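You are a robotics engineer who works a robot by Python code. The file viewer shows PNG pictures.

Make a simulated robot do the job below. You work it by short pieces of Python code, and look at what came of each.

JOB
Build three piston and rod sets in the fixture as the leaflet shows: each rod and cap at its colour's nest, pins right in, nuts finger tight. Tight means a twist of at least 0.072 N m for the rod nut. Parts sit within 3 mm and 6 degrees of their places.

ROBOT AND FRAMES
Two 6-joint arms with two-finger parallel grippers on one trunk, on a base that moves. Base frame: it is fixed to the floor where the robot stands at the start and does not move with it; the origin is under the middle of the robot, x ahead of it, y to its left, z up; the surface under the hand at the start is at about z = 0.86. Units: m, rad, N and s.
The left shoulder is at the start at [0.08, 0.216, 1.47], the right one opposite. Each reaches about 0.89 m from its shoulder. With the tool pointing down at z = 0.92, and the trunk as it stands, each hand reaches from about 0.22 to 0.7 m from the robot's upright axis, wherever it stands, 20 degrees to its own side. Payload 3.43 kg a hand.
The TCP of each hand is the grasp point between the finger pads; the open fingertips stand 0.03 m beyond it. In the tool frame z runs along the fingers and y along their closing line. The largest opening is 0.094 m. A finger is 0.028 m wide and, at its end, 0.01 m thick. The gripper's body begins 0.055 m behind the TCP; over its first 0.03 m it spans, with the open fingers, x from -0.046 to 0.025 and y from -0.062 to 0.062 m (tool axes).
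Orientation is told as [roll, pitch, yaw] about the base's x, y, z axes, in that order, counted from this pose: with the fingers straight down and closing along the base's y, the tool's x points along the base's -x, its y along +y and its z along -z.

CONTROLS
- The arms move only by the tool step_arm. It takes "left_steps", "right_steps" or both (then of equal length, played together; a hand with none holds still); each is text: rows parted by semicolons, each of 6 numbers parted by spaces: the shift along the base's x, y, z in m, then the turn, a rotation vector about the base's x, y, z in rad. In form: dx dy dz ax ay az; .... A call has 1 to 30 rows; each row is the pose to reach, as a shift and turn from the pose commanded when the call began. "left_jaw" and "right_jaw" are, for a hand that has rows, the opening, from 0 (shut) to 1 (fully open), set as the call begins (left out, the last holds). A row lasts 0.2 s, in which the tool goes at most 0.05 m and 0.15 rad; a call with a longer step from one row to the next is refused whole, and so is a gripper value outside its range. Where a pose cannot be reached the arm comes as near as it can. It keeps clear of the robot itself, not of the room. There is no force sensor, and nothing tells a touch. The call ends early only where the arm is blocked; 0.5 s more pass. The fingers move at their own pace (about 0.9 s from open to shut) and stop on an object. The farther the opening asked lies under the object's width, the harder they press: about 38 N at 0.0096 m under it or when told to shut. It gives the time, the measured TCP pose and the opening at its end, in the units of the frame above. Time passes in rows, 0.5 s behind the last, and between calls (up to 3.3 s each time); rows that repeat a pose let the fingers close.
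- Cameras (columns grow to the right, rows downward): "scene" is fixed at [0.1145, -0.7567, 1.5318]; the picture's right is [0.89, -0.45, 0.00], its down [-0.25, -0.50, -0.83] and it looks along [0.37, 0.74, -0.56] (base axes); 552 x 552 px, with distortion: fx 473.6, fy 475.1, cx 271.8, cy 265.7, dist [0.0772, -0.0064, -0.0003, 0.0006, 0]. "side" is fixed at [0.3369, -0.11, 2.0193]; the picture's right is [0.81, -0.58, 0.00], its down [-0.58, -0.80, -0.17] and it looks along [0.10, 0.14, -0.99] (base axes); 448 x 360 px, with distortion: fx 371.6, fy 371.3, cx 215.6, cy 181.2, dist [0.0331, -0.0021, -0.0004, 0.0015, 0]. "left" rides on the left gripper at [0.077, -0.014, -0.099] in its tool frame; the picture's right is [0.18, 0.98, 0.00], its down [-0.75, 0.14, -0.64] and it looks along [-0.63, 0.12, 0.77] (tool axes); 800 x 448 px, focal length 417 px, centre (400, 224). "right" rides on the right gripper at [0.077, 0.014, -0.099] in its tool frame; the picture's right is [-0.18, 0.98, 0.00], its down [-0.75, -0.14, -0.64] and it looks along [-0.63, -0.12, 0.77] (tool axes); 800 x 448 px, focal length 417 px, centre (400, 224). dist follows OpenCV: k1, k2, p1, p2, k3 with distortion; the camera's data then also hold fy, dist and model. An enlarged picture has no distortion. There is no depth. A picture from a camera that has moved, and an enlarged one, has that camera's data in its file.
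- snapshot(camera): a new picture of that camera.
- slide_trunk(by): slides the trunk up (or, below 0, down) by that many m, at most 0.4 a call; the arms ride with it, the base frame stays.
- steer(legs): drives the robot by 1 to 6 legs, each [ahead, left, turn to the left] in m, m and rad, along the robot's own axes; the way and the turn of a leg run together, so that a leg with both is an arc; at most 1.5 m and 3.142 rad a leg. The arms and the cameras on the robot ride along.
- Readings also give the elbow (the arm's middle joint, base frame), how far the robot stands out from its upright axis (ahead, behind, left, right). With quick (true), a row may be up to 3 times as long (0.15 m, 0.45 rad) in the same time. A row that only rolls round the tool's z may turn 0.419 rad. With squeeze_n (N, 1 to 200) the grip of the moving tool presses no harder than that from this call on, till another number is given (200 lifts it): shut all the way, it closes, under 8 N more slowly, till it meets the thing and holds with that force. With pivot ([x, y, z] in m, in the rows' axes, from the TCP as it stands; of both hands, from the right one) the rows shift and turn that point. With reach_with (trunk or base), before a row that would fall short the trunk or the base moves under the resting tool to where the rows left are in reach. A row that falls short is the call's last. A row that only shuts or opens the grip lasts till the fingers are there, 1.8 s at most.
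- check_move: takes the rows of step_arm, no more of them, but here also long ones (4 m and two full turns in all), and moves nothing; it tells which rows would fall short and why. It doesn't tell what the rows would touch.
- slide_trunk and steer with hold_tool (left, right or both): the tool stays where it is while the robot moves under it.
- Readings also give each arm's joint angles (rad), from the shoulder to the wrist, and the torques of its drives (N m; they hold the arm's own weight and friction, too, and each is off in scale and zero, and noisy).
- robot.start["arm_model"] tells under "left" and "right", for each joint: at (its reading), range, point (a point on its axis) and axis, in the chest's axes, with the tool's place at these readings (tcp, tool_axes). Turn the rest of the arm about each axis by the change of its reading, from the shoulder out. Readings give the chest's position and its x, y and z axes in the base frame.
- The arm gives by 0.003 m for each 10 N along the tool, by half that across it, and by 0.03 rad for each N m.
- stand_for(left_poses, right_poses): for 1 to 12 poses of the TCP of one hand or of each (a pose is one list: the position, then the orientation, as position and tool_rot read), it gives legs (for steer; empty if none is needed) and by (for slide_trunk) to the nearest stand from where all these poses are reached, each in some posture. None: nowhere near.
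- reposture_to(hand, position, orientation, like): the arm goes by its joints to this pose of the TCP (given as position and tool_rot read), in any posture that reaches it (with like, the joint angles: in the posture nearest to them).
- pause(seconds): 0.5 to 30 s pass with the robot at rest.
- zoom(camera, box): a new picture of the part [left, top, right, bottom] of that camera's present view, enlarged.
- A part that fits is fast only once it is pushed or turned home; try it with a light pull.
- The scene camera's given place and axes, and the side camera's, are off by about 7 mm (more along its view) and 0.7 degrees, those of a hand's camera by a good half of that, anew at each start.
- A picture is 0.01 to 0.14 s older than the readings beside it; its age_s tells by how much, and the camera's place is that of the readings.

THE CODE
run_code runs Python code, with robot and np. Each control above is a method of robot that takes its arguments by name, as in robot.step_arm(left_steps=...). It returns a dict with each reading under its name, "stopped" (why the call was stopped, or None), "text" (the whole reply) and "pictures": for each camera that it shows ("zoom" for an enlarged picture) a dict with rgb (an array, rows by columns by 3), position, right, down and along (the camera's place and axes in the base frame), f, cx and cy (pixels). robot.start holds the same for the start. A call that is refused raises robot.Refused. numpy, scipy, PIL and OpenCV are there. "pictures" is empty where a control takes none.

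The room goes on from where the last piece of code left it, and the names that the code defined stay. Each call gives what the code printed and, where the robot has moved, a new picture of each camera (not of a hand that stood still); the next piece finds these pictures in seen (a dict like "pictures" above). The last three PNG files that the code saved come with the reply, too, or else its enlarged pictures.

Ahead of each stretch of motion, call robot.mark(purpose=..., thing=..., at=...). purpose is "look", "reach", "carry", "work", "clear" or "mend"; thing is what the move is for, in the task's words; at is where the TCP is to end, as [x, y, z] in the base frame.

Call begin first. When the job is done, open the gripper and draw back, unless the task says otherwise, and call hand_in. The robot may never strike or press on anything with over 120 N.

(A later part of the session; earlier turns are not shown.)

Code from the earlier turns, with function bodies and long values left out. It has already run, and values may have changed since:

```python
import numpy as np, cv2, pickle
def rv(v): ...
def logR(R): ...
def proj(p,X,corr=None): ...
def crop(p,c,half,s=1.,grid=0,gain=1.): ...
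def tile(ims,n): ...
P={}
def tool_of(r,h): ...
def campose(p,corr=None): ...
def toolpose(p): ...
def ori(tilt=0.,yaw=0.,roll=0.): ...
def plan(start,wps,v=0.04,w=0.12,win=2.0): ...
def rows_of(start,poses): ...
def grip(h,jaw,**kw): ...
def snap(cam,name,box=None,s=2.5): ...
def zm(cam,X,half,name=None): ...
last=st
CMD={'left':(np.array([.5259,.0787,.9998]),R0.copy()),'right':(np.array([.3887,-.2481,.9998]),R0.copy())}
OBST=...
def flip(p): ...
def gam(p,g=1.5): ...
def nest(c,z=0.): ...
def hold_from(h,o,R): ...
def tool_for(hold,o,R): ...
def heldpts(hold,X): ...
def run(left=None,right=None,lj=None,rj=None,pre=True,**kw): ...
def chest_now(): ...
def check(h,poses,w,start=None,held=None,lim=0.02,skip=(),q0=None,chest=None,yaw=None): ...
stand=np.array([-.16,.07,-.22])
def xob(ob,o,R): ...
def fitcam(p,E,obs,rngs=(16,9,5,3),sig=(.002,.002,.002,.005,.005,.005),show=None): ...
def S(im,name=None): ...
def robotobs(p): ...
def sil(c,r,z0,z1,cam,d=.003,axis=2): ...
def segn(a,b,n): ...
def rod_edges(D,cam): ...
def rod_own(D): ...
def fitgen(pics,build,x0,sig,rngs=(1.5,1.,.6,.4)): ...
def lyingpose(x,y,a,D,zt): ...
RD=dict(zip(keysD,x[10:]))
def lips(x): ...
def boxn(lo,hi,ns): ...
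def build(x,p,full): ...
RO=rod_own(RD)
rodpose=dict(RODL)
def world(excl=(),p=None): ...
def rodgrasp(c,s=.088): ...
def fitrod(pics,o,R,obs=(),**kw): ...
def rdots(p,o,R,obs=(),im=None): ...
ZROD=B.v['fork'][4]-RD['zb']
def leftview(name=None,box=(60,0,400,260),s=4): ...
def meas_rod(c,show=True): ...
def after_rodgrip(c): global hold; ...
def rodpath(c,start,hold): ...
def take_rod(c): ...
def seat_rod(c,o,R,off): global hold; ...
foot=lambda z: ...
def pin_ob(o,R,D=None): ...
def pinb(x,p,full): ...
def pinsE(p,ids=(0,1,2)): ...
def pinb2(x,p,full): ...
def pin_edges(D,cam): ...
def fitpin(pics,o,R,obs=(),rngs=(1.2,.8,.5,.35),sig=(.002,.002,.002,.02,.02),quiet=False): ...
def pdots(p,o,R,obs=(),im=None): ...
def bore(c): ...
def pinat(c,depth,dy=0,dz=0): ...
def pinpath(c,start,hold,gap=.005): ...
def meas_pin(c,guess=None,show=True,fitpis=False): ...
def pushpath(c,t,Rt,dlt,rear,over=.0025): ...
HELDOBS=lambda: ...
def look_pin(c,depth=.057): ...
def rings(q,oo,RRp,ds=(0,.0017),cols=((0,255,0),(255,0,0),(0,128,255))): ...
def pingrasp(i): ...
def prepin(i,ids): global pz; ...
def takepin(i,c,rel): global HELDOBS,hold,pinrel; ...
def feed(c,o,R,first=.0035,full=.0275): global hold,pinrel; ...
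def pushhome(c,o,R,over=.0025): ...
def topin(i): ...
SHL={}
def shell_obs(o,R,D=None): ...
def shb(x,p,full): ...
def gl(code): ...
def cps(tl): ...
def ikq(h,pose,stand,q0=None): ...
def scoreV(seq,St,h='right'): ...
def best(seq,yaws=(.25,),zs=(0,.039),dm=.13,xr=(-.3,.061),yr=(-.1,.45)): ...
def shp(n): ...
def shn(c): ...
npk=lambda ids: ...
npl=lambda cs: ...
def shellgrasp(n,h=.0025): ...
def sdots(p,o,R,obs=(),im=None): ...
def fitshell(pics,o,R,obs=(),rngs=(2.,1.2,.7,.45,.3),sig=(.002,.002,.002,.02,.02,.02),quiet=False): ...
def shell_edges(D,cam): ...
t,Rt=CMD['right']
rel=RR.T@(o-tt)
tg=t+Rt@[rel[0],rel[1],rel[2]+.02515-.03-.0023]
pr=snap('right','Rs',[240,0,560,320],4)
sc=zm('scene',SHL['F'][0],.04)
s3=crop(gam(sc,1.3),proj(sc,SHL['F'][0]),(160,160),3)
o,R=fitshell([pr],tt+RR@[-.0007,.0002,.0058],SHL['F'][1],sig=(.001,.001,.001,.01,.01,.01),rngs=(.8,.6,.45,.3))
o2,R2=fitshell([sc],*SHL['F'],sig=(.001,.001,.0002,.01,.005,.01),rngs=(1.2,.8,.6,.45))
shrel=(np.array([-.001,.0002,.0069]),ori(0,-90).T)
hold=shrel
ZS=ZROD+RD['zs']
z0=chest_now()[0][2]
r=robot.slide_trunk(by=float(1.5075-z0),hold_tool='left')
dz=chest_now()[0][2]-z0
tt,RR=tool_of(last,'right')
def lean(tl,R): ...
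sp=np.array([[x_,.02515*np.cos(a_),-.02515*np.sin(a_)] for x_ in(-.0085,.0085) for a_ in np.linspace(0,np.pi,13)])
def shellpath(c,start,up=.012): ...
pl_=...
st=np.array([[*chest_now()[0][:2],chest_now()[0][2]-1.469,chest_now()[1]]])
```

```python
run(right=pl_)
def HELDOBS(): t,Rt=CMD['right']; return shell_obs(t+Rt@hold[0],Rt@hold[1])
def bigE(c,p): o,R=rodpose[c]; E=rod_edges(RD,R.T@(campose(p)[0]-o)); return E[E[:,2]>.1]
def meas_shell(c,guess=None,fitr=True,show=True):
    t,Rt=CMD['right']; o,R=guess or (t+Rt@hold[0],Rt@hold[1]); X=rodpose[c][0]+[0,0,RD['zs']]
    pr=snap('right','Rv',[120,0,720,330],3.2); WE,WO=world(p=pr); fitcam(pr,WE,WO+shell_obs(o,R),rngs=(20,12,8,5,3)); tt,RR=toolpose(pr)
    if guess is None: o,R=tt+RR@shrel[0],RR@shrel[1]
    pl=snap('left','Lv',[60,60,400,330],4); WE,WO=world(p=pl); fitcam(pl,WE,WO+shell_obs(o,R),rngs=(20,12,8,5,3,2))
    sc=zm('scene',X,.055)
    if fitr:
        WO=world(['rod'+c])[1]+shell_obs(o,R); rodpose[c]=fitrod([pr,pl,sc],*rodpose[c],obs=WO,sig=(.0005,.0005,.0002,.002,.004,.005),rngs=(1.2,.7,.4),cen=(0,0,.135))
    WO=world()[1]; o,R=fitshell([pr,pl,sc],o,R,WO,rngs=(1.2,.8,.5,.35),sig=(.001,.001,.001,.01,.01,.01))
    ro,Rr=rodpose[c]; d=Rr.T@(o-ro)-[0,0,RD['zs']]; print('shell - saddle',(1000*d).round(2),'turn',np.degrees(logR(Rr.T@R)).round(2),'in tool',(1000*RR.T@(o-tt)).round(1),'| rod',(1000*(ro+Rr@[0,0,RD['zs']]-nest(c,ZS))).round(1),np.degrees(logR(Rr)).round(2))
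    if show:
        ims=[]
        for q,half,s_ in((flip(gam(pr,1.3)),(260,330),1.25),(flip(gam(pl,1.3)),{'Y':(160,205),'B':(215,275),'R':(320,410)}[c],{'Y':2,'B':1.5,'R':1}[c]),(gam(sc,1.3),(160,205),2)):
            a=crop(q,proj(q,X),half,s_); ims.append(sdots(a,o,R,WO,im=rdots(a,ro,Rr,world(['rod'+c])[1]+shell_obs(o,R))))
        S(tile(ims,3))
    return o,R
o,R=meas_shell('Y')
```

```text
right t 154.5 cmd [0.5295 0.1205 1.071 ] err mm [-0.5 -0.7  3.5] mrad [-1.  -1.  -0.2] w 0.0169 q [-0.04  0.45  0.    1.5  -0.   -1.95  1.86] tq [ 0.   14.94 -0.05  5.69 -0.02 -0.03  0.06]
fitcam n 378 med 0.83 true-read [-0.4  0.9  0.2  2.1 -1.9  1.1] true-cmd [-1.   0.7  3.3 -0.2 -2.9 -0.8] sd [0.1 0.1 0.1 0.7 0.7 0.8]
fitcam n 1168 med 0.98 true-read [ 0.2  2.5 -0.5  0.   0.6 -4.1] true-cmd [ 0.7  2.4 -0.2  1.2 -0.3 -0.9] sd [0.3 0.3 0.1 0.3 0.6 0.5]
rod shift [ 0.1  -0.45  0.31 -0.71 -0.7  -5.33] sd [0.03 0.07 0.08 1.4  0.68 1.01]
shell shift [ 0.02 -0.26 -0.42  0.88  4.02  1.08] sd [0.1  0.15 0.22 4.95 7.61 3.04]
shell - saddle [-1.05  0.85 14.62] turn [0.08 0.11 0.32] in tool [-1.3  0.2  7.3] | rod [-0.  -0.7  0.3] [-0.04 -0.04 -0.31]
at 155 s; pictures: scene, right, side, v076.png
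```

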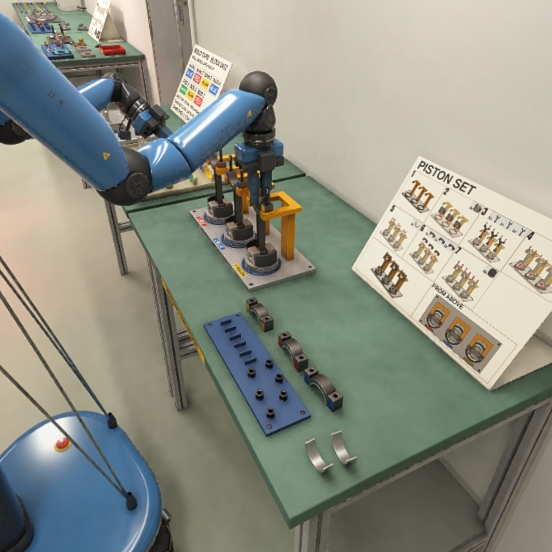

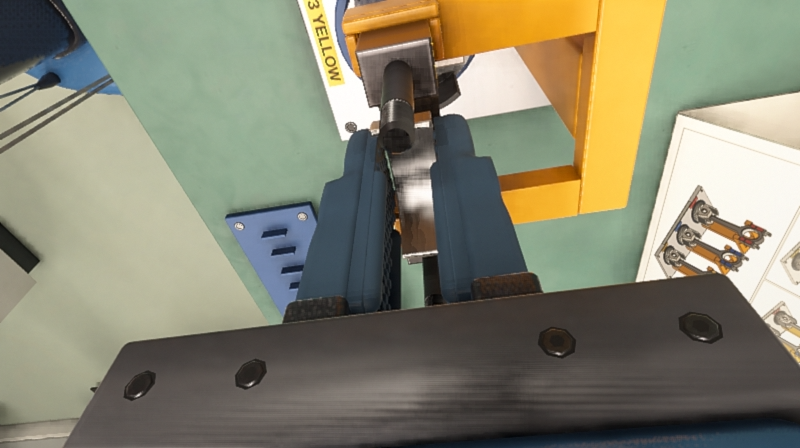

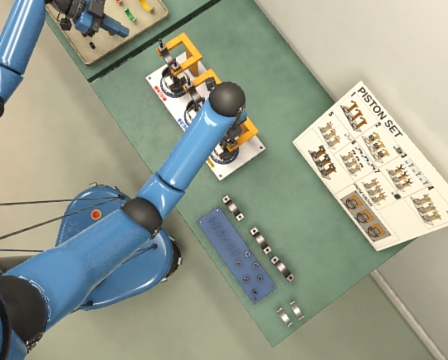

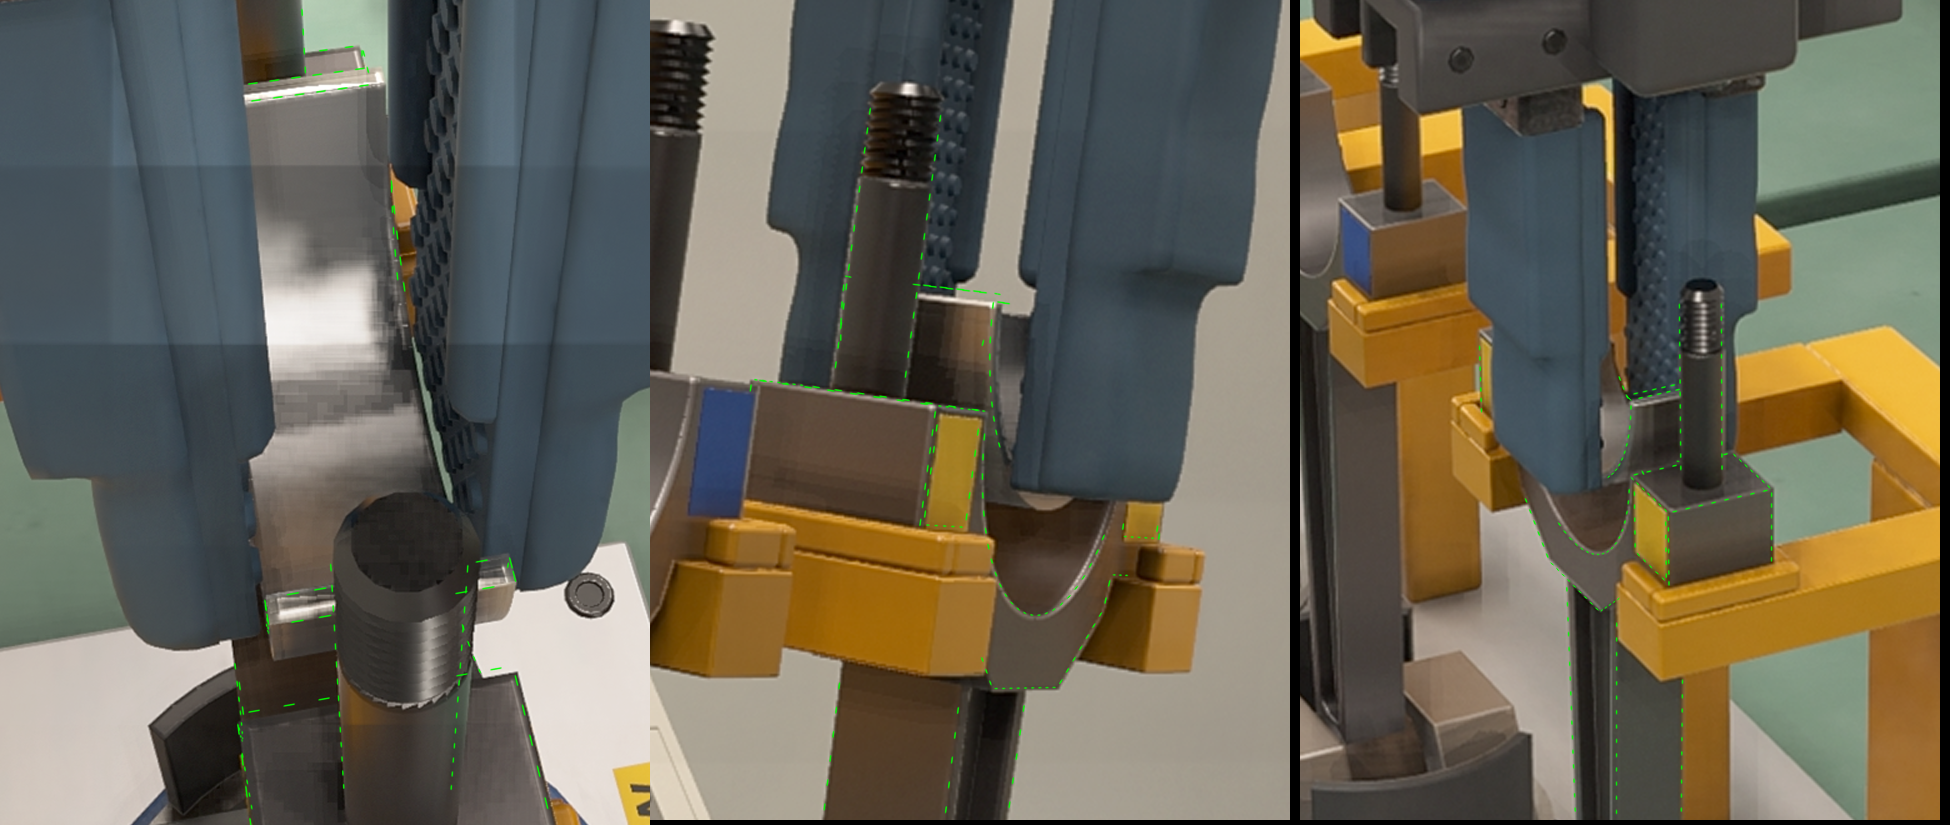

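```python
pl,pr=P['Lv'],P['Rv']; sc=zm('scene',nest('Y',ZS),.055); WO=world()[1]; tt,RR=toolpose(pr); ro,Rr=rodpose['Y']
for pics in([pl,sc],[pl,sc,pr]):
    o2,R2=fitshell(pics,o+[0,-.0008,-.001],R,WO,rngs=(.9,.7,.5,.35),sig=(.001,.001,.001,.01,.01,.01)); print((1000*(Rr.T@(o2-ro)-[0,0,RD['zs']])).round(2),np.degrees(logR(Rr.T@R2)).round(2),(1000*RR.T@(o2-tt)).round(1))
X=nest('Y',ZS); ims=[]
for q,half,s_ in((flip(gam(pr,1.3)),(260,330),1.25),(flip(gam(pl,1.3)),(107,137),3),(gam(sc,1.3),(107,137),3)):
    a=crop(q,proj(q,X),half,s_); ims.append(sdots(a,o2,R2,WO))
S(tile(ims,3))
```

```text
shell shift [ -0.43   0.08  -0.23   2.77   0.68 -11.07] sd [ 0.18  0.6   0.19  7.11  8.68 11.67]
[-1.48  0.14 13.39] [ 0.24  0.14 -0.31] [-2.  -0.2  8.5]
shell shift [-0.09 -0.03  0.02 -3.95  0.52 -2.61] sd [0.09 0.11 0.11 3.34 6.68 3.07]
[-1.14  0.02 13.64] [-0.15  0.13  0.17] [-2.1  0.1  8.3]
at 155 s; pictures: v077.png
```

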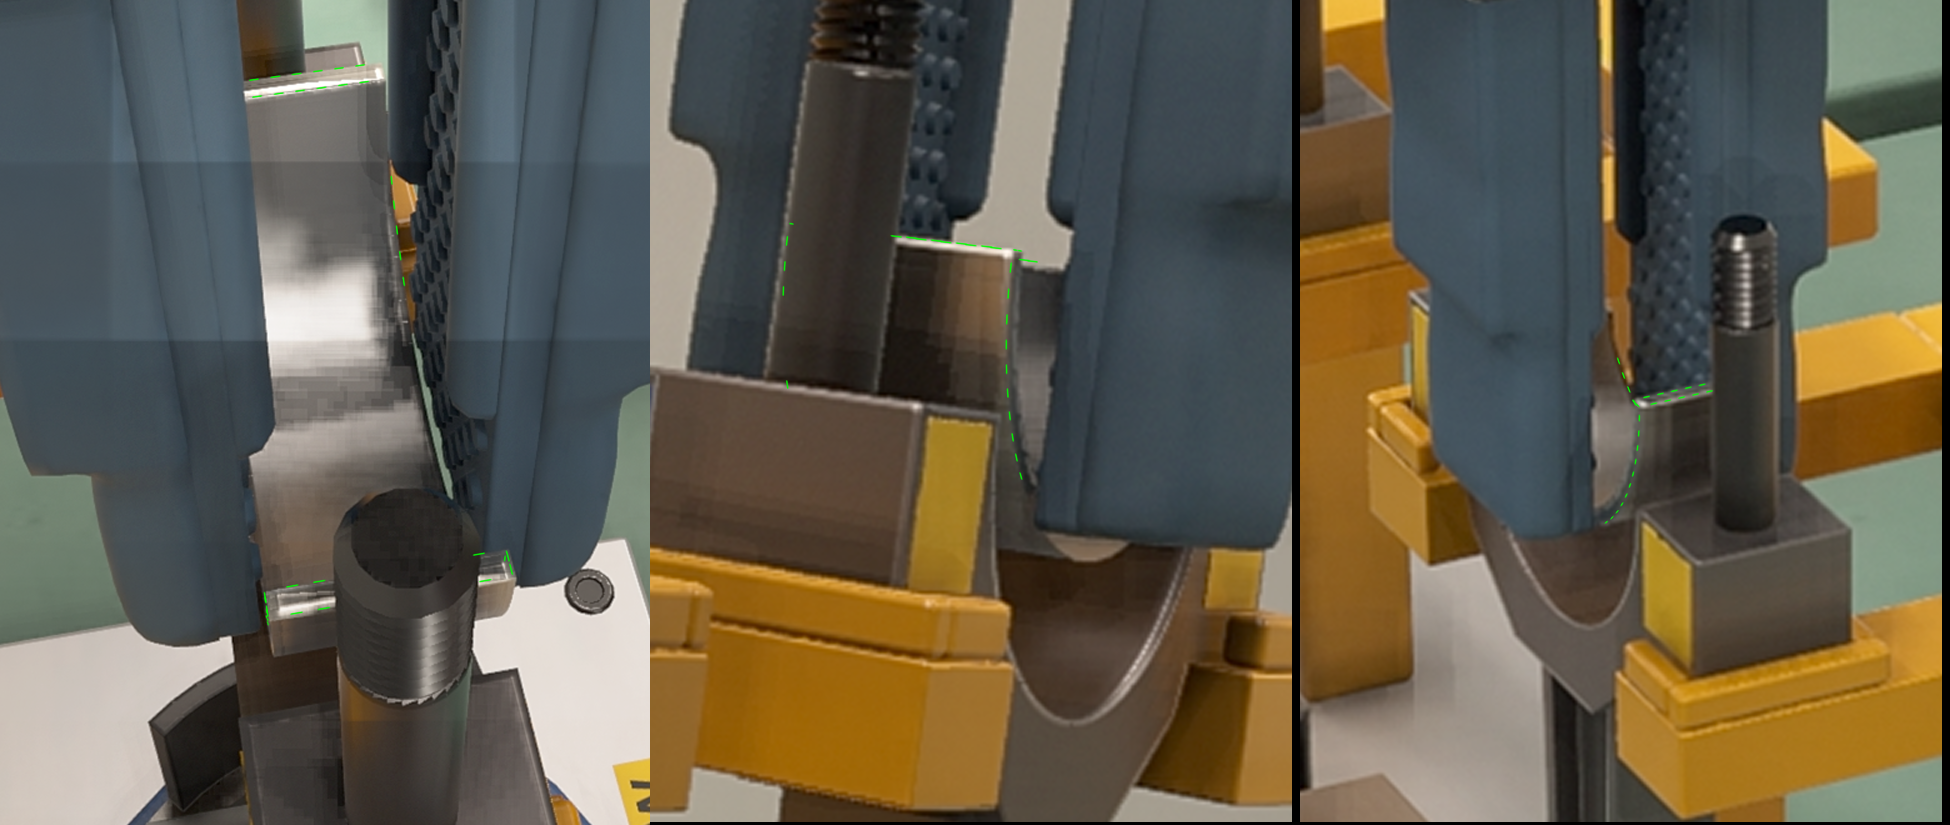

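```python
o,R=o2,R2; shrel=(RR.T@(o-tt),RR.T@R); hold=hold_from('right',o,R)
t,Rt=CMD['right']; d=np.array([.0012,0,-.0136-.001])
run(right=[(t+d*[f1,f1,f2],Rt) for f1,f2 in((.8,.25),(1,.55),(1,.8),(1,.93),(1,1))])
o,R=meas_shell('Y',fitr=False)
```

```text
right t 155.7 cmd [0.5307 0.1205 1.0564] err mm [-1.3 -0.6  6.7] mrad [-2.  -5.  -2.2] w 0.0169 q [-0.04  0.44  0.    1.47 -0.   -1.91  1.86] tq [-0.99 12.24 -0.05  3.17  0.45  0.24  0.12]
fitcam n 354 med 0.65 true-read [ 0.2  0.3  0.3  2.6 -2.9  1.7] true-cmd [-0.9  0.4  6.7  1.4 -6.7 -0. ] sd [0.  0.1 0.1 0.8 0.5 0.7]
fitcam n 1114 med 0.87 true-read [-0.2  2.3 -0.7  0.5  1.3 -3.4] true-cmd [ 0.2  2.5  0.1  1.  -1.3 -1. ] sd [0.3 0.3 0.1 0.3 0.6 0.5]
shell shift [ 0.03 -0.24 -0.39 -6.74  3.07 -2.8 ] sd [0.11 0.11 0.12 3.11 8.18 2.97]
shell - saddle [ 0.21 -0.53  2.04] turn [-0.44  0.09  0.06] in tool [-2.3  0.2  8.7] | rod [-0.  -0.7  0.3] [-0.04 -0.04 -0.31]
at 156 s; pictures: scene, right, side, v078.png
```

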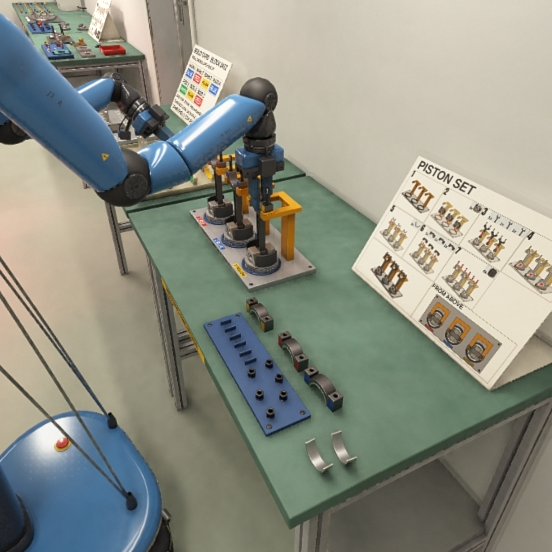

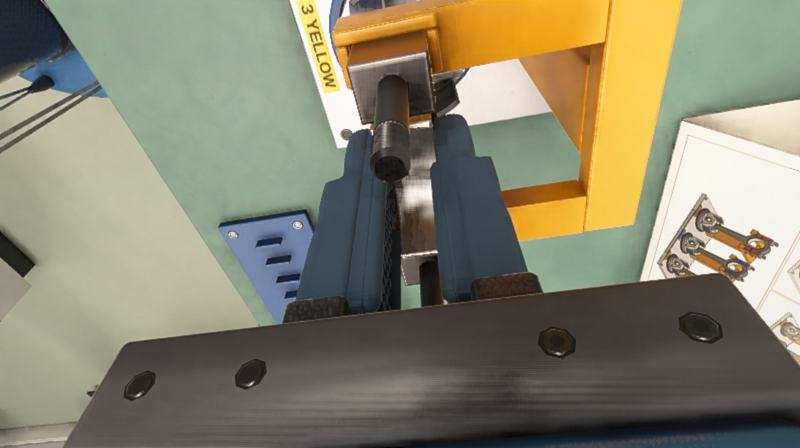

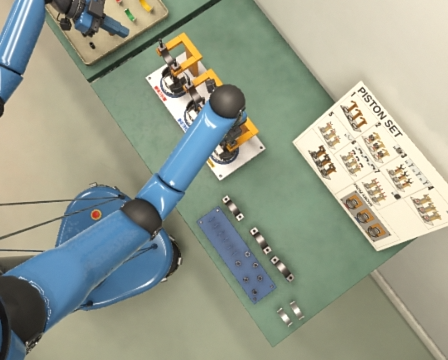

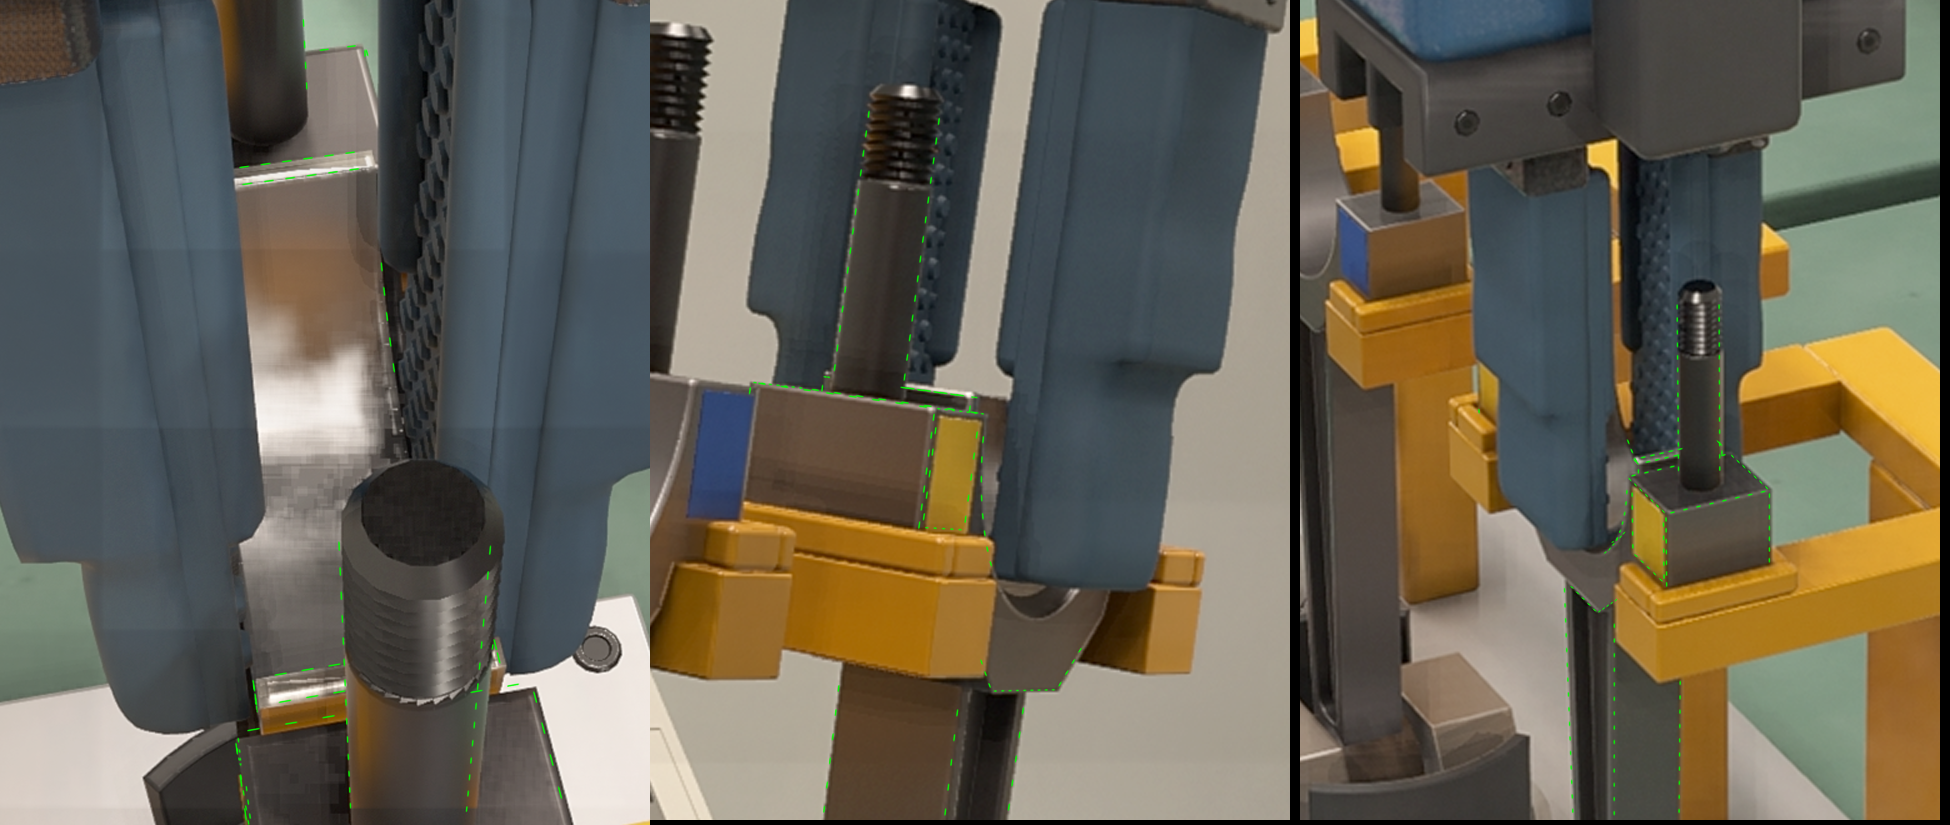

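```python
t,Rt=CMD['right']; robot.mark(purpose='clear',thing='shell',at=(t+[0,0,.003]).tolist())
run(right=[(t+[0,0,.003],Rt)],rj=.29)
o,R=meas_shell('Y',guess=(rodpose['Y'][0]+[0,0,RD['zs']],rodpose['Y'][1]),fitr=False)
```

```text
right t 156.5 cmd [0.5307 0.1205 1.0594] err mm [-1.  -0.2  3.2] mrad [-2.  -5.  -2.2] w 0.0277 q [-0.04  0.44  0.    1.48 -0.   -1.91  1.86] tq [ 0.3  14.8  -0.05  5.65  0.    0.09  0.06]
fitcam n 477 med 0.87 true-read [ 0.3  0.4  0.3  3.  -2.7 -1.1] true-cmd [-0.5  0.8  3.2  2.1 -6.7 -2.6] sd [0.  0.1 0.1 0.8 0.6 0.7]
fitcam n 1128 med 0.94 true-read [-0.2  2.4 -0.8  0.1  0.7 -3.5] true-cmd [ 0.2  2.6 -0.5  0.8 -0.4 -0.3] sd [0.3 0.3 0.1 0.3 0.6 0.5]
shell shift [  0.17  -0.08   0.31 -11.67   3.74  -0.45] sd [0.07 0.09 0.09 2.77 4.   2.09]
shell - saddle [ 0.28 -0.18  0.31] turn [-0.67  0.21 -0.02] in tool [-2.5 -0.2  9.9] | rod [-0.  -0.7  0.3] [-0.04 -0.04 -0.31]
at 157 s; pictures: scene, right, side, v079.png
```

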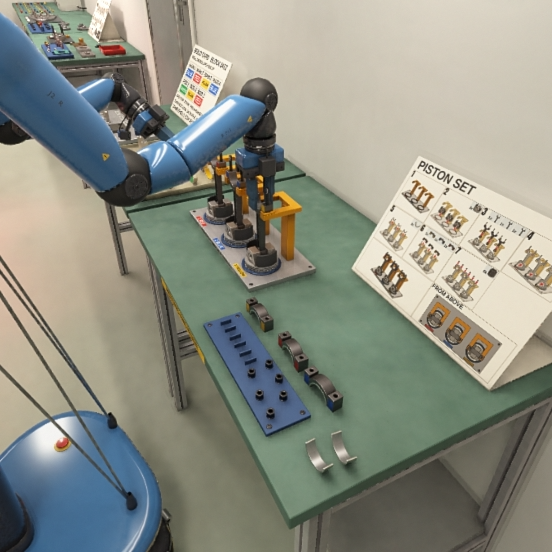

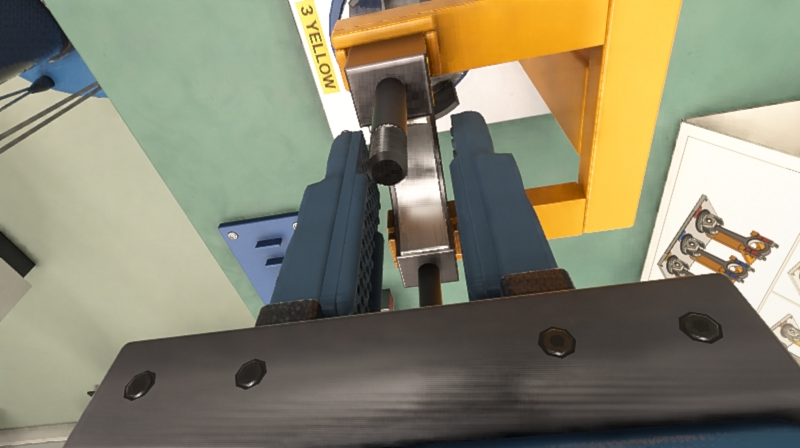

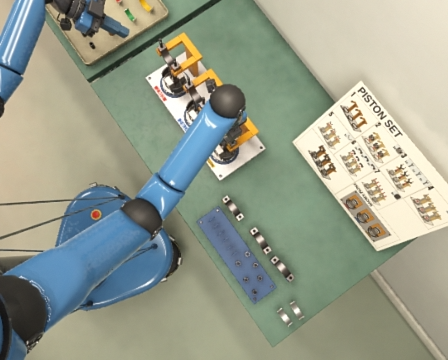

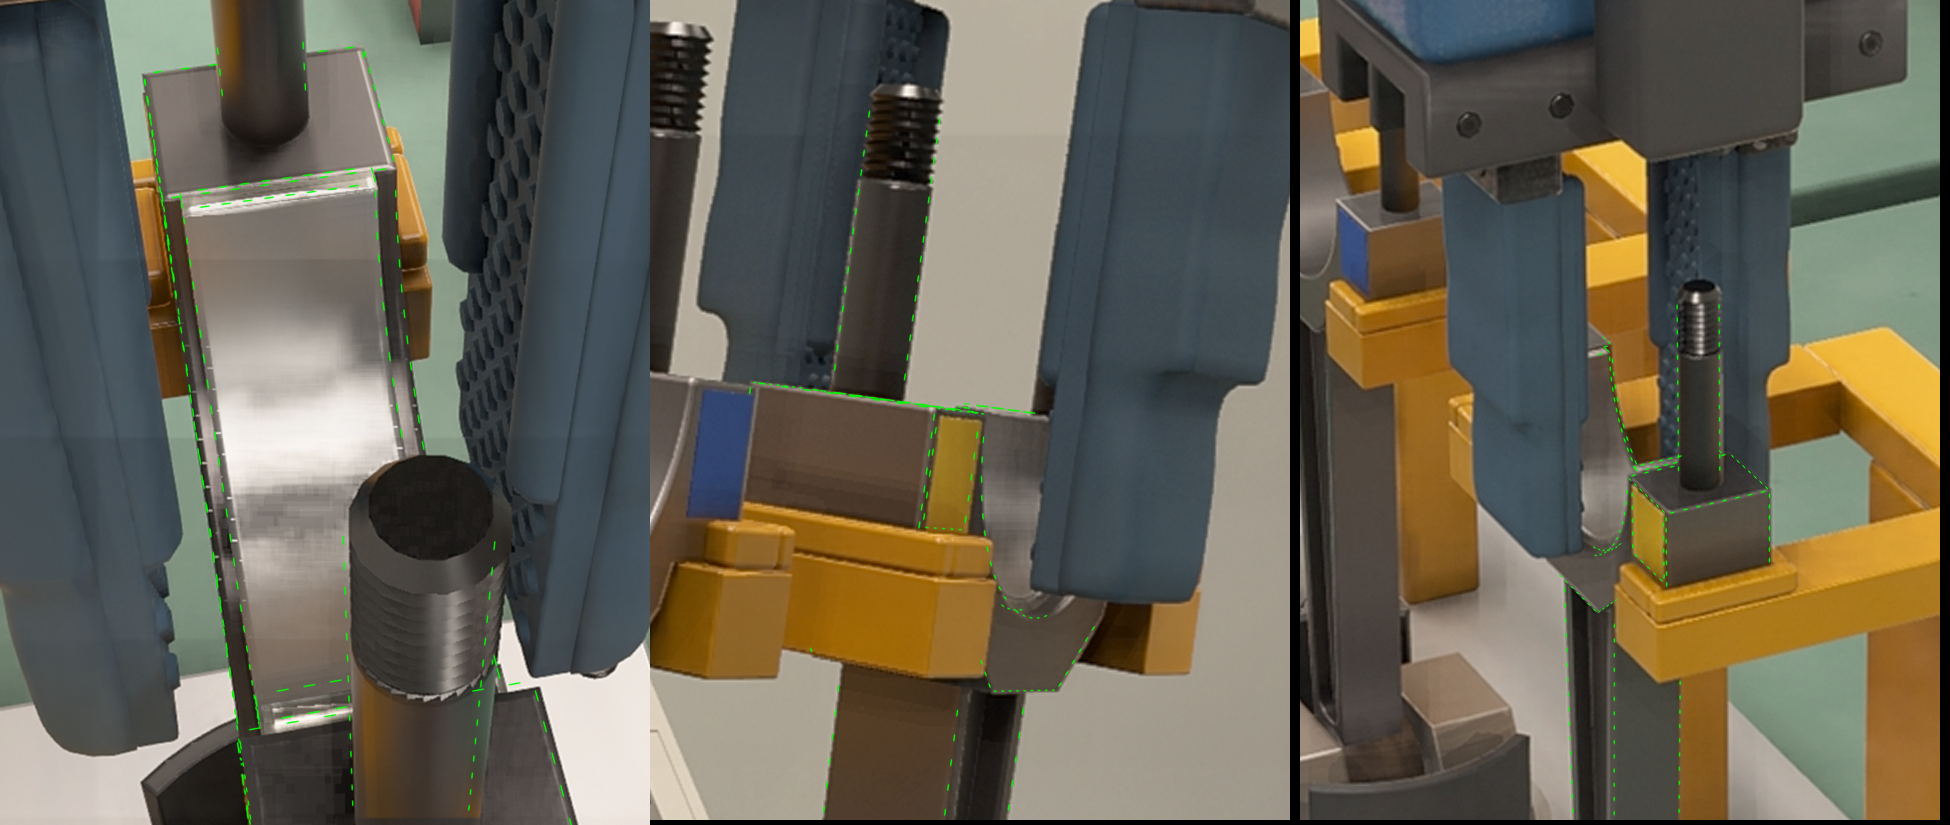

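```python
shpose={'Y':(rodpose['Y'][0]+[0,0,RD['zs']]+[.0003,0,0],np.eye(3))}
for j,b_ in enumerate(shell_obs(*shpose['Y'])): OBST['sY%d'%j]=b_
tt,RR=toolpose(P['Rv']); CMD['right']=(tt,rv([.001,-.003,-.001])@CMD['right'][1])
def short(s,n=8): return s
def leave(c):
    t,Rt=CMD['right']; Rv=ori(0,-90); z=ZS+.0225
    return [([t[0],t[1],z],Rv,.008),([t[0]-.02,t[1],z+.001],lean(3,Rv),.014),([t[0]-.05,t[1]-.003,z],lean(10,Rv),.025)]
def toshell(c,n,h=.0035):
    g=shellgrasp(n,h); y=CMD['right'][0][1]
    wp=leave(c)+[([.455,y-.07,1.055],lean(16,ori(0,-90))),([.44,-.12,1.0],lean(12,ori(0,-90))),([g[0][0],g[0][1]+.04,.95],lean(3,g[1])),(g[0]+[0,0,.028],g[1],.025),(*g,.011)]
    pl_=plan(CMD['right'],wp,v=.045); check('right',pl_,.0275,lim=.007); st=stand(); print(np.round([scoreV([q],st)[0][0] for q in pl_],2)); robot.mark(purpose='reach',thing='shell',at=g[0].tolist()); return pl_
def stand(): ch,yw=chest_now(); return np.array([[ch[0],ch[1],ch[2]-1.469,yw]])
pl_=toshell('Y','B'); print(robot.check_move(right_steps=rows_of(CMD['right'],pl_))['text'])
```

```text
22 rows; ik err 0.0000 margin 0.06 maxdq 0.16 q [ 1.04  0.6   0.    0.67 -0.   -1.27  0.89] | finger-rodBY5 3.1@1, finger-rodBY4 3.2@1, finger-table 3.5@22, finger-rodBY10 4.5@1, finger-sY2 4.6@3, finger-sY10 4.7@5, finger-sY1 4.7@3, finger-sY11 4.9@5, finger-rodBY11 5.0@1, finger-rodBY6 5.2@1, finger-sY3 5.3@2, finger-rodBY9 5.4@1, finger-rodBY3 5.4@1, finger-rodBY7 5.4@5, finger-sY8 5.5@1, finger-sY7 5.5@1, finger-sY4 5.6@1, finger-shB8 5.6@21, finger-shB3 5.6@21, finger-shB7 5.6@22, finger-shB4 5.6@22, finger-shB5 5.8@22, finger-shB6 5.8@22, finger-rodBY12 6.2@5, finger-shB9 6.2@22, finger-shB2 6.2@22, finger-sY0 6.5@3, finger-sY5 6.5@1, finger-sY6 6.6@1, finger-sY9 6.7@5, finger-shA9 6.9@21, finger-shA8 6.9@22
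[0.07 0.05 0.04 0.05 0.09 0.15 0.22 0.26 0.28 0.3  0.32 0.32 0.33 0.34 0.37 0.34 0.28 0.21 0.16 0.13 0.11 0.1 ]
every row is in reach
at 157 s; pictures: scene, side
```

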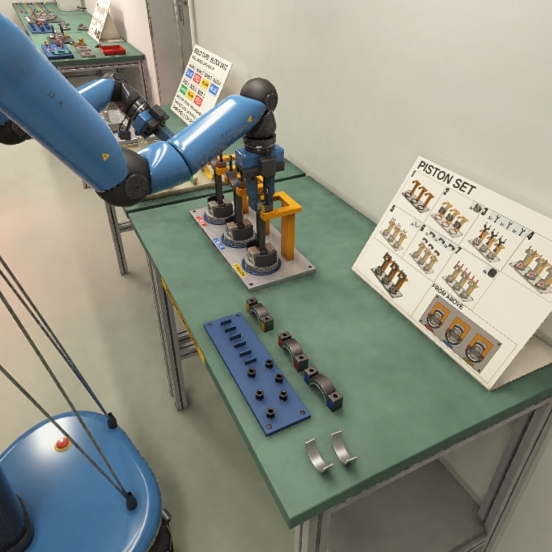

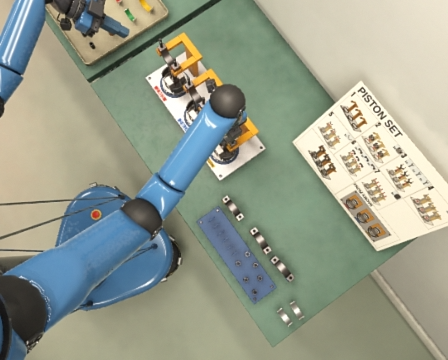

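```python
run(right=pl_)
def preshell(n):
    pr=snap('right','Rs',[240,0,560,320],4); tt,RR=toolpose(pr); bestf=None
    im=gam(pr,1.3)
    o,R=SHL[n]
    for dz in(.001,):
        o,R=fitshell([pr],SHL[n][0]+RR@[.0004,0,.0006],SHL[n][1],sig=(.001,.001,.001,.003,.003,.01),rngs=(2.,1.2,.7,.45,.3))
    rel=RR.T@(o-tt); print('shell in tool',(1000*rel).round(2),'by readings',(1000*RR.T@(SHL[n][0]-tt)).round(2),np.degrees(logR(RR.T@R@ori(0,-90))).round(2))
    sc=zm('scene',SHL[n][0],.04); s3=crop(gam(sc,1.3),proj(sc,SHL[n][0]),(160,160),3)
    S(tile([cv2.resize(sdots(flip(im),o,R),None,fx=.75,fy=.75),sdots(s3,*SHL[n])],2)); return rel,o,R
rel,o,R=preshell('B')
```

```text
right t 161.2 cmd [ 0.4226 -0.3966  0.8932] err mm [-1.7 -0.6 -0.7] mrad [-5.   0.6 -3.5] w 0.0277 q [ 1.04  0.6   0.    0.66 -0.   -1.26  0.89] tq [ 0.28 16.56 -0.09  5.17  0.02  0.04  0.08]
shell shift [-1.06  0.58  0.19 -0.01  3.09 11.16] sd [0.08 0.19 0.26 2.7  3.74 1.94]
shell in tool [1.36 0.75 8.41] by readings [0.5  1.87 8.  ] [ 0.18  0.25 -0.79]
at 161 s; pictures: scene, right, side, v080.png
```

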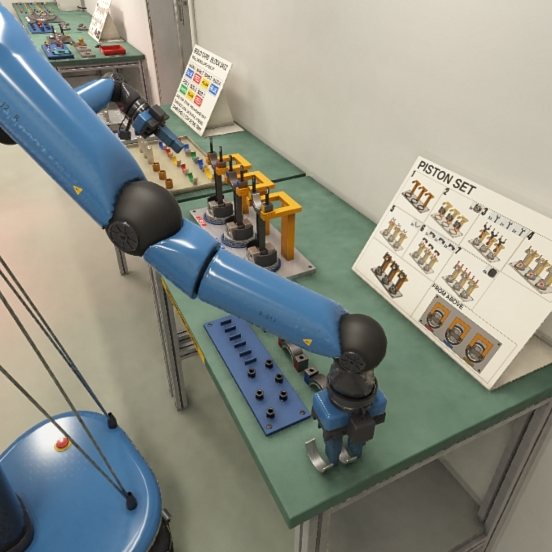

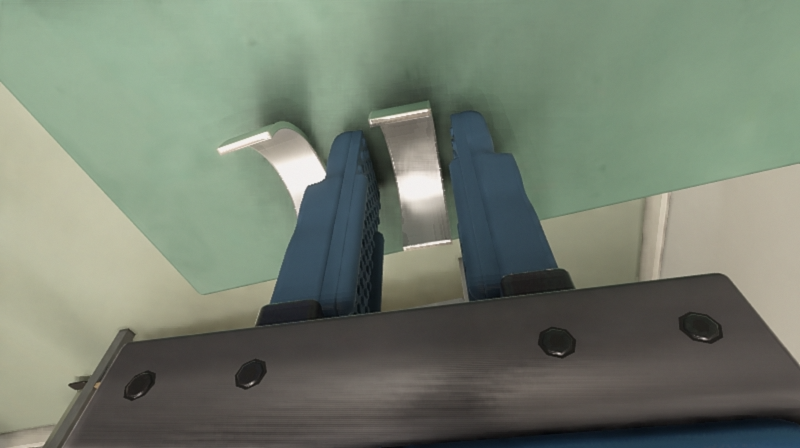

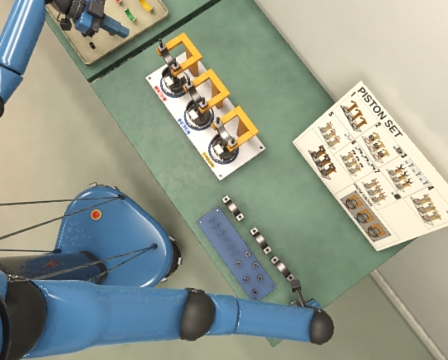

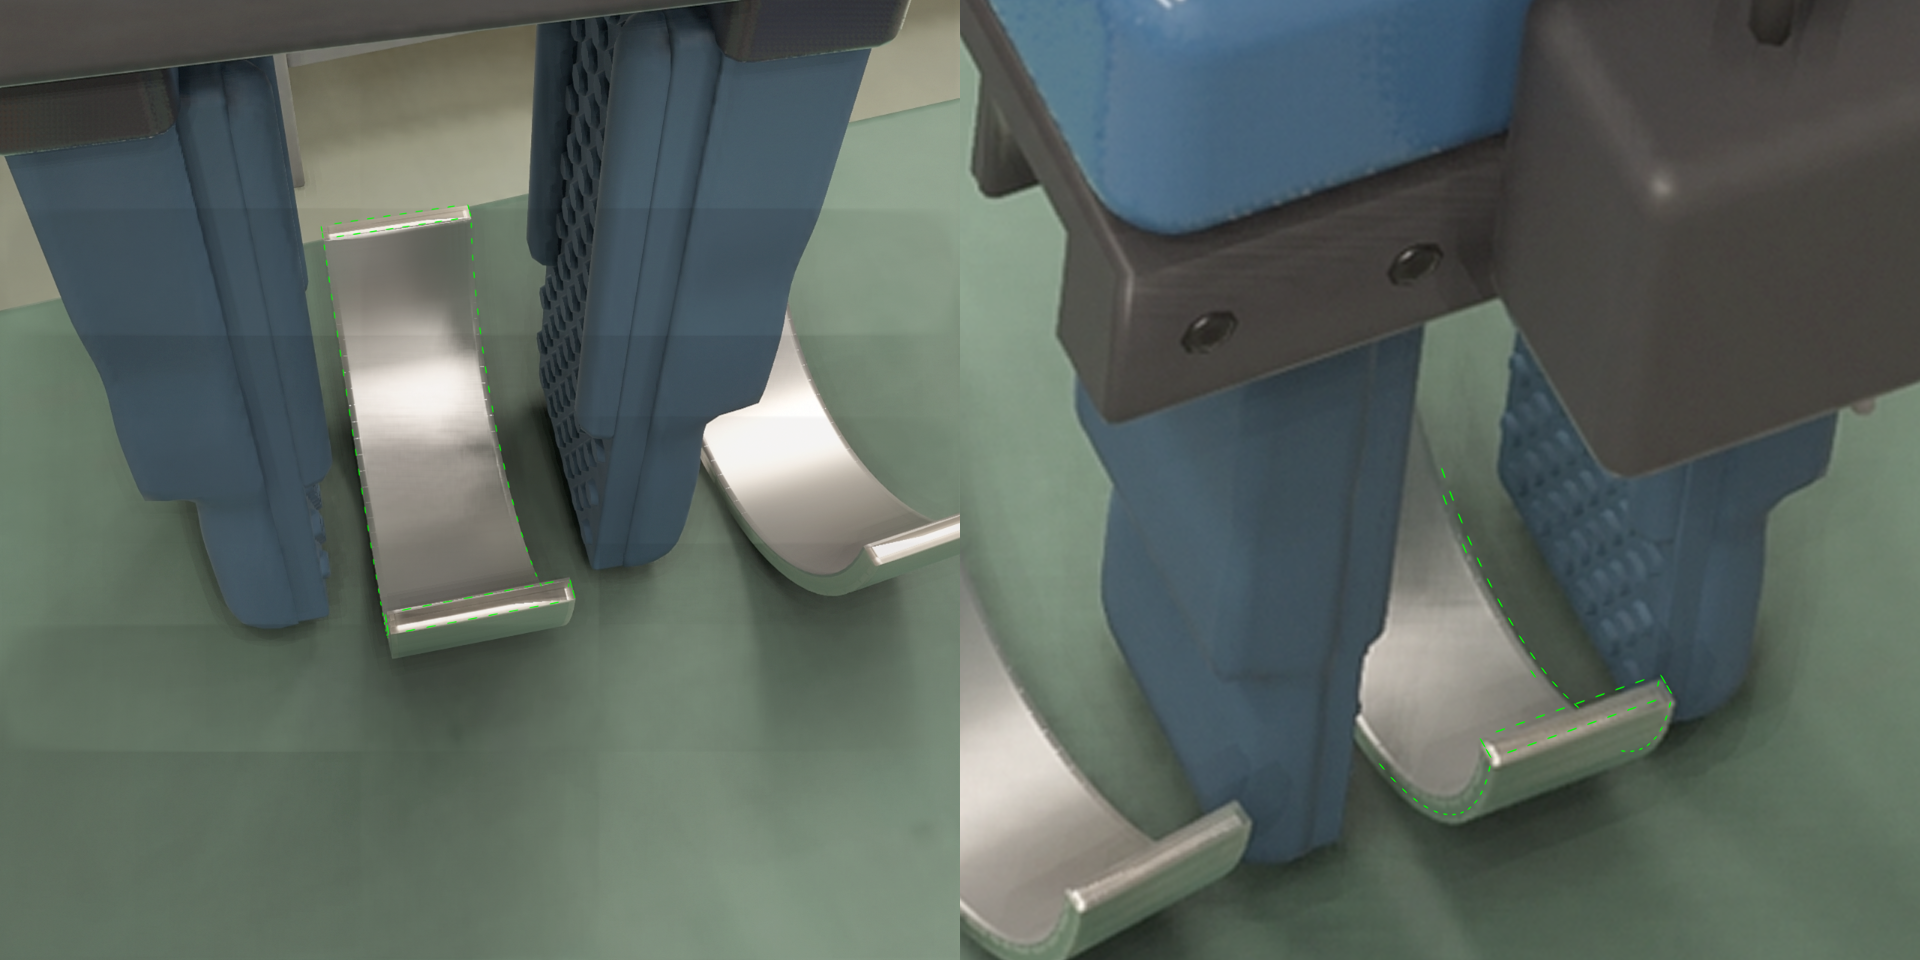

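```python
def gripshell(n,rel):
    global hold,shrel
    t,Rt=CMD['right']; tg=t+Rt@(rel-[.00085,0,.007]); run(right=[(tg,Rt)],rj=0.)
    if last['right_width']>.0175: grip('right',0.)
    assert .015<last['right_width']<.0175
    pr=snap('right','Rs',[240,0,560,320],4); tt,RR=toolpose(pr)
    o,R=fitshell([pr],tt+RR@[.0008,.0002,.007],RR@ori(0,-90).T,sig=(.001,.001,.001,.01,.01,.01),rngs=(1.5,1.,.6,.45,.3)); rel=RR.T@(o-tt); print('shell in tool',(1000*rel).round(2))
    S(cv2.resize(sdots(flip(gam(pr,1.3)),o,R),None,fx=.7,fy=.7)); shrel=(rel+[-.00085,0,.0011],ori(0,-90).T); hold=shrel
    for k in [k for k in OBST if k.startswith('sh'+n)]: OBST.pop(k)
def carryshell(c):
    t,Rt=CMD['right']; y=rodpose[c][0][1]
    wp=[(t+[0,0,.035],Rt,.018),([.43,-.3,.97],lean(5,ori(0,-90))),([.445,-.08,1.03],lean(14,ori(0,-90))),([.455,y-.10,1.065],lean(17,ori(0,-90)))]+shellpath(c,None,up=.0125)
    pl_=plan(CMD['right'],wp,v=.045); check('right',pl_,.017,held=heldpts(hold,sp),lim=.007); st=stand(); print(np.round([scoreV([q],st)[0][0] for q in pl_],2))
    print(robot.check_move(right_steps=rows_of(CMD['right'],pl_))['text'],len(pl_))
    robot.mark(purpose='carry',thing='shell',at=tool_for(hold,nest(c,ZS),np.eye(3))[0].tolist()); return pl_
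gripshell('B',rel); pl_=carryshell('B')
```

```text
right t 162.4 cmd [ 0.4234 -0.3962  0.8918] err mm [-0.7 -0.9 -0.3] mrad [-5.9  1.7 -3.5] w 0.0166 q [ 1.04  0.61  0.    0.65 -0.   -1.26  0.9 ] tq [ 0.34 17.62 -0.06  4.9   0.03  0.1   0.06]
shell shift [ 0.06  0.08  1.19 21.25  6.82 -0.12] sd [0.18 0.4  0.63 9.6  7.97 6.17]
shell in tool [0.88 0.25 5.81]
25 rows; ik err 0.0000 margin 0.16 maxdq 0.21 q [-0.28  0.61  0.    1.22  0.   -1.83  2.1 ] | held-table 1.6@1, held-rodBB7 3.6@25, held-rodBB1 3.6@25, finger-table 3.7@1, held-studRB 4.9@23, held-studLB 4.9@23
[0.11 0.15 0.21 0.3  0.37 0.32 0.3  0.28 0.27 0.27 0.27 0.26 0.25 0.24 0.22 0.21 0.2  0.18 0.16 0.15 0.14 0.14 0.14 0.15 0.15]
every row is in reach 25
at 162 s; pictures: scene, right, side, v081.png
```

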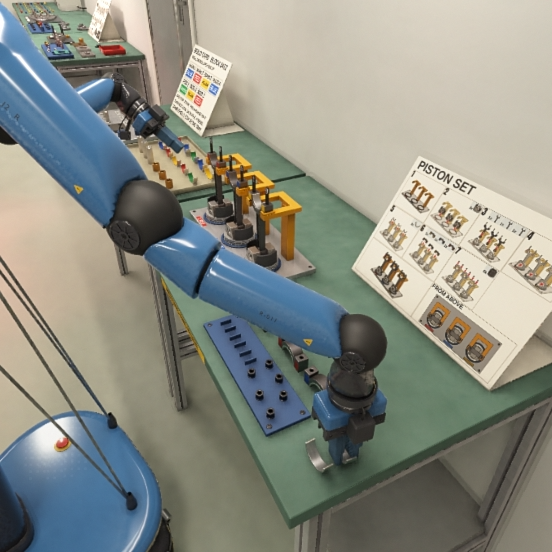

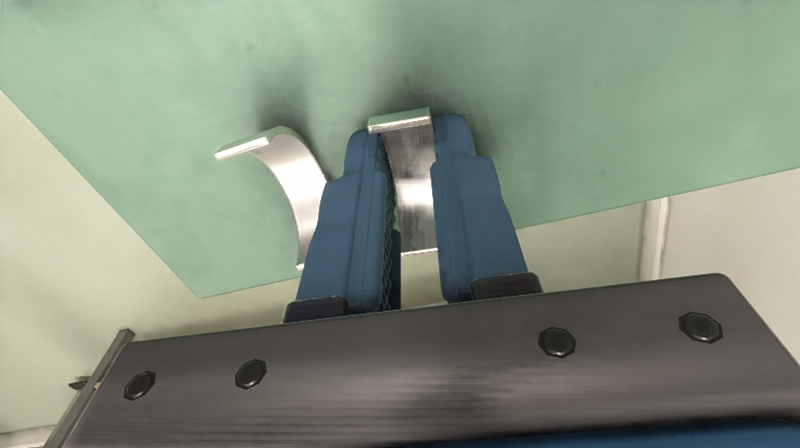

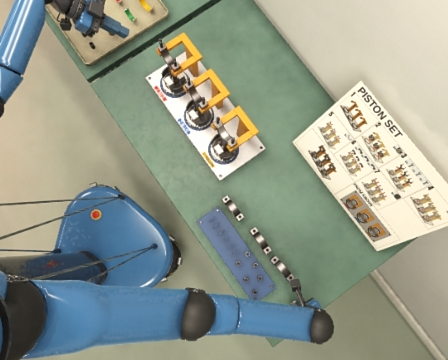

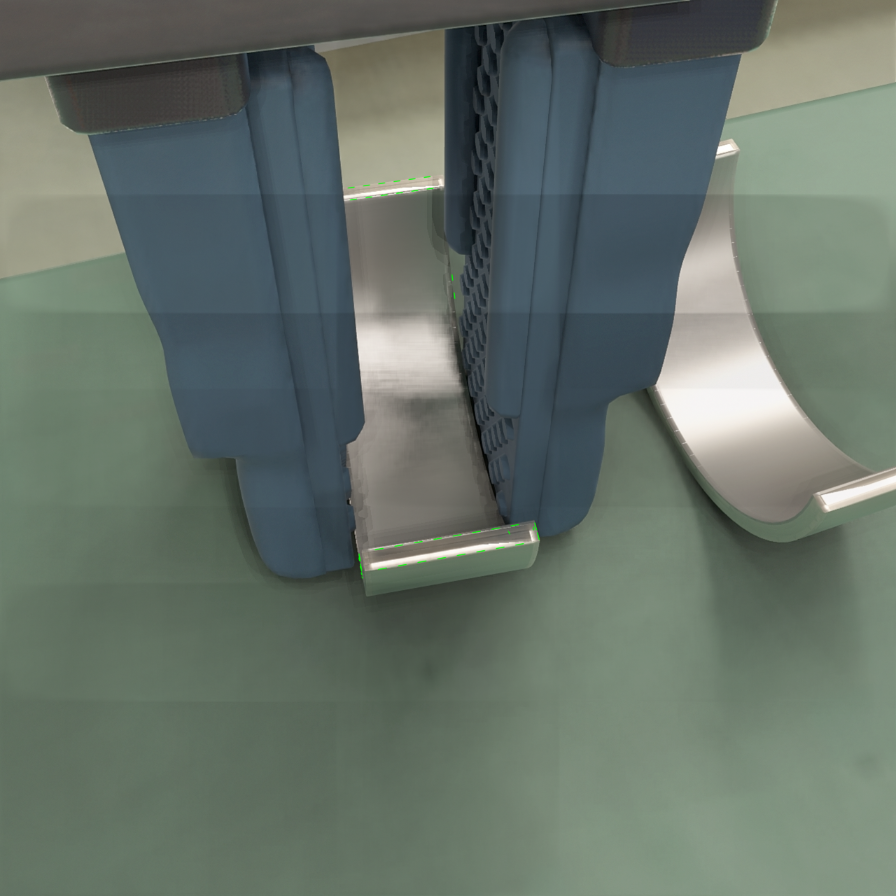

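```python
run(right=pl_)
_w=world
def world(excl=(),p=None):
    E,O=_w(excl,p)
    for k,(o,R) in shpose.items():
        if 'sh'+k not in excl: O=O+shell_obs(o,R)
    return E,O
o,R=meas_shell('B')
```

```text
right t 167.9 cmd [0.5291 0.2552 1.0715] err mm [-1.5 -1.2 -0.5] mrad [ 1.   4.  -0.2] w 0.0166 q [-0.27  0.6   0.    1.23  0.   -1.84  2.09] tq [ 0.25 18.14 -0.09  5.46 -0.04  0.15  0.06]
fitcam n 426 med 0.88 true-read [ 1.   0.8  1.3  5.  -2.4  1.5] true-cmd [-0.9 -0.4  0.3  5.9  1.7  1.2] sd [0.  0.1 0.1 1.1 0.5 0.6]
fitcam n 1152 med 0.93 true-read [ 0.1  1.9 -0.3 -0.9  1.3 -4.6] true-cmd [ 1.   1.8 -0.7 -0.2  0.5 -1.2] sd [0.3 0.3 0.1 0.2 0.6 0.5]
rod shift [ 0.26 -0.2   0.29 -0.92 -3.51  1.61] sd [0.03 0.07 0.07 1.47 0.95 1.15]
shell shift [-0.31 -0.59 -0.77  0.28 -2.79 -1.46] sd [0.11 0.11 0.09 3.39 7.41 3.65]
shell - saddle [-1.34 -0.72 11.77] turn [ 0.41  0.14 -0.11] in tool [-0.6 -0.1  7.7] | rod [-0.2  0.2  0.3] [-0.05 -0.2   0.09]
at 168 s; pictures: scene, right, side, v082.png
```

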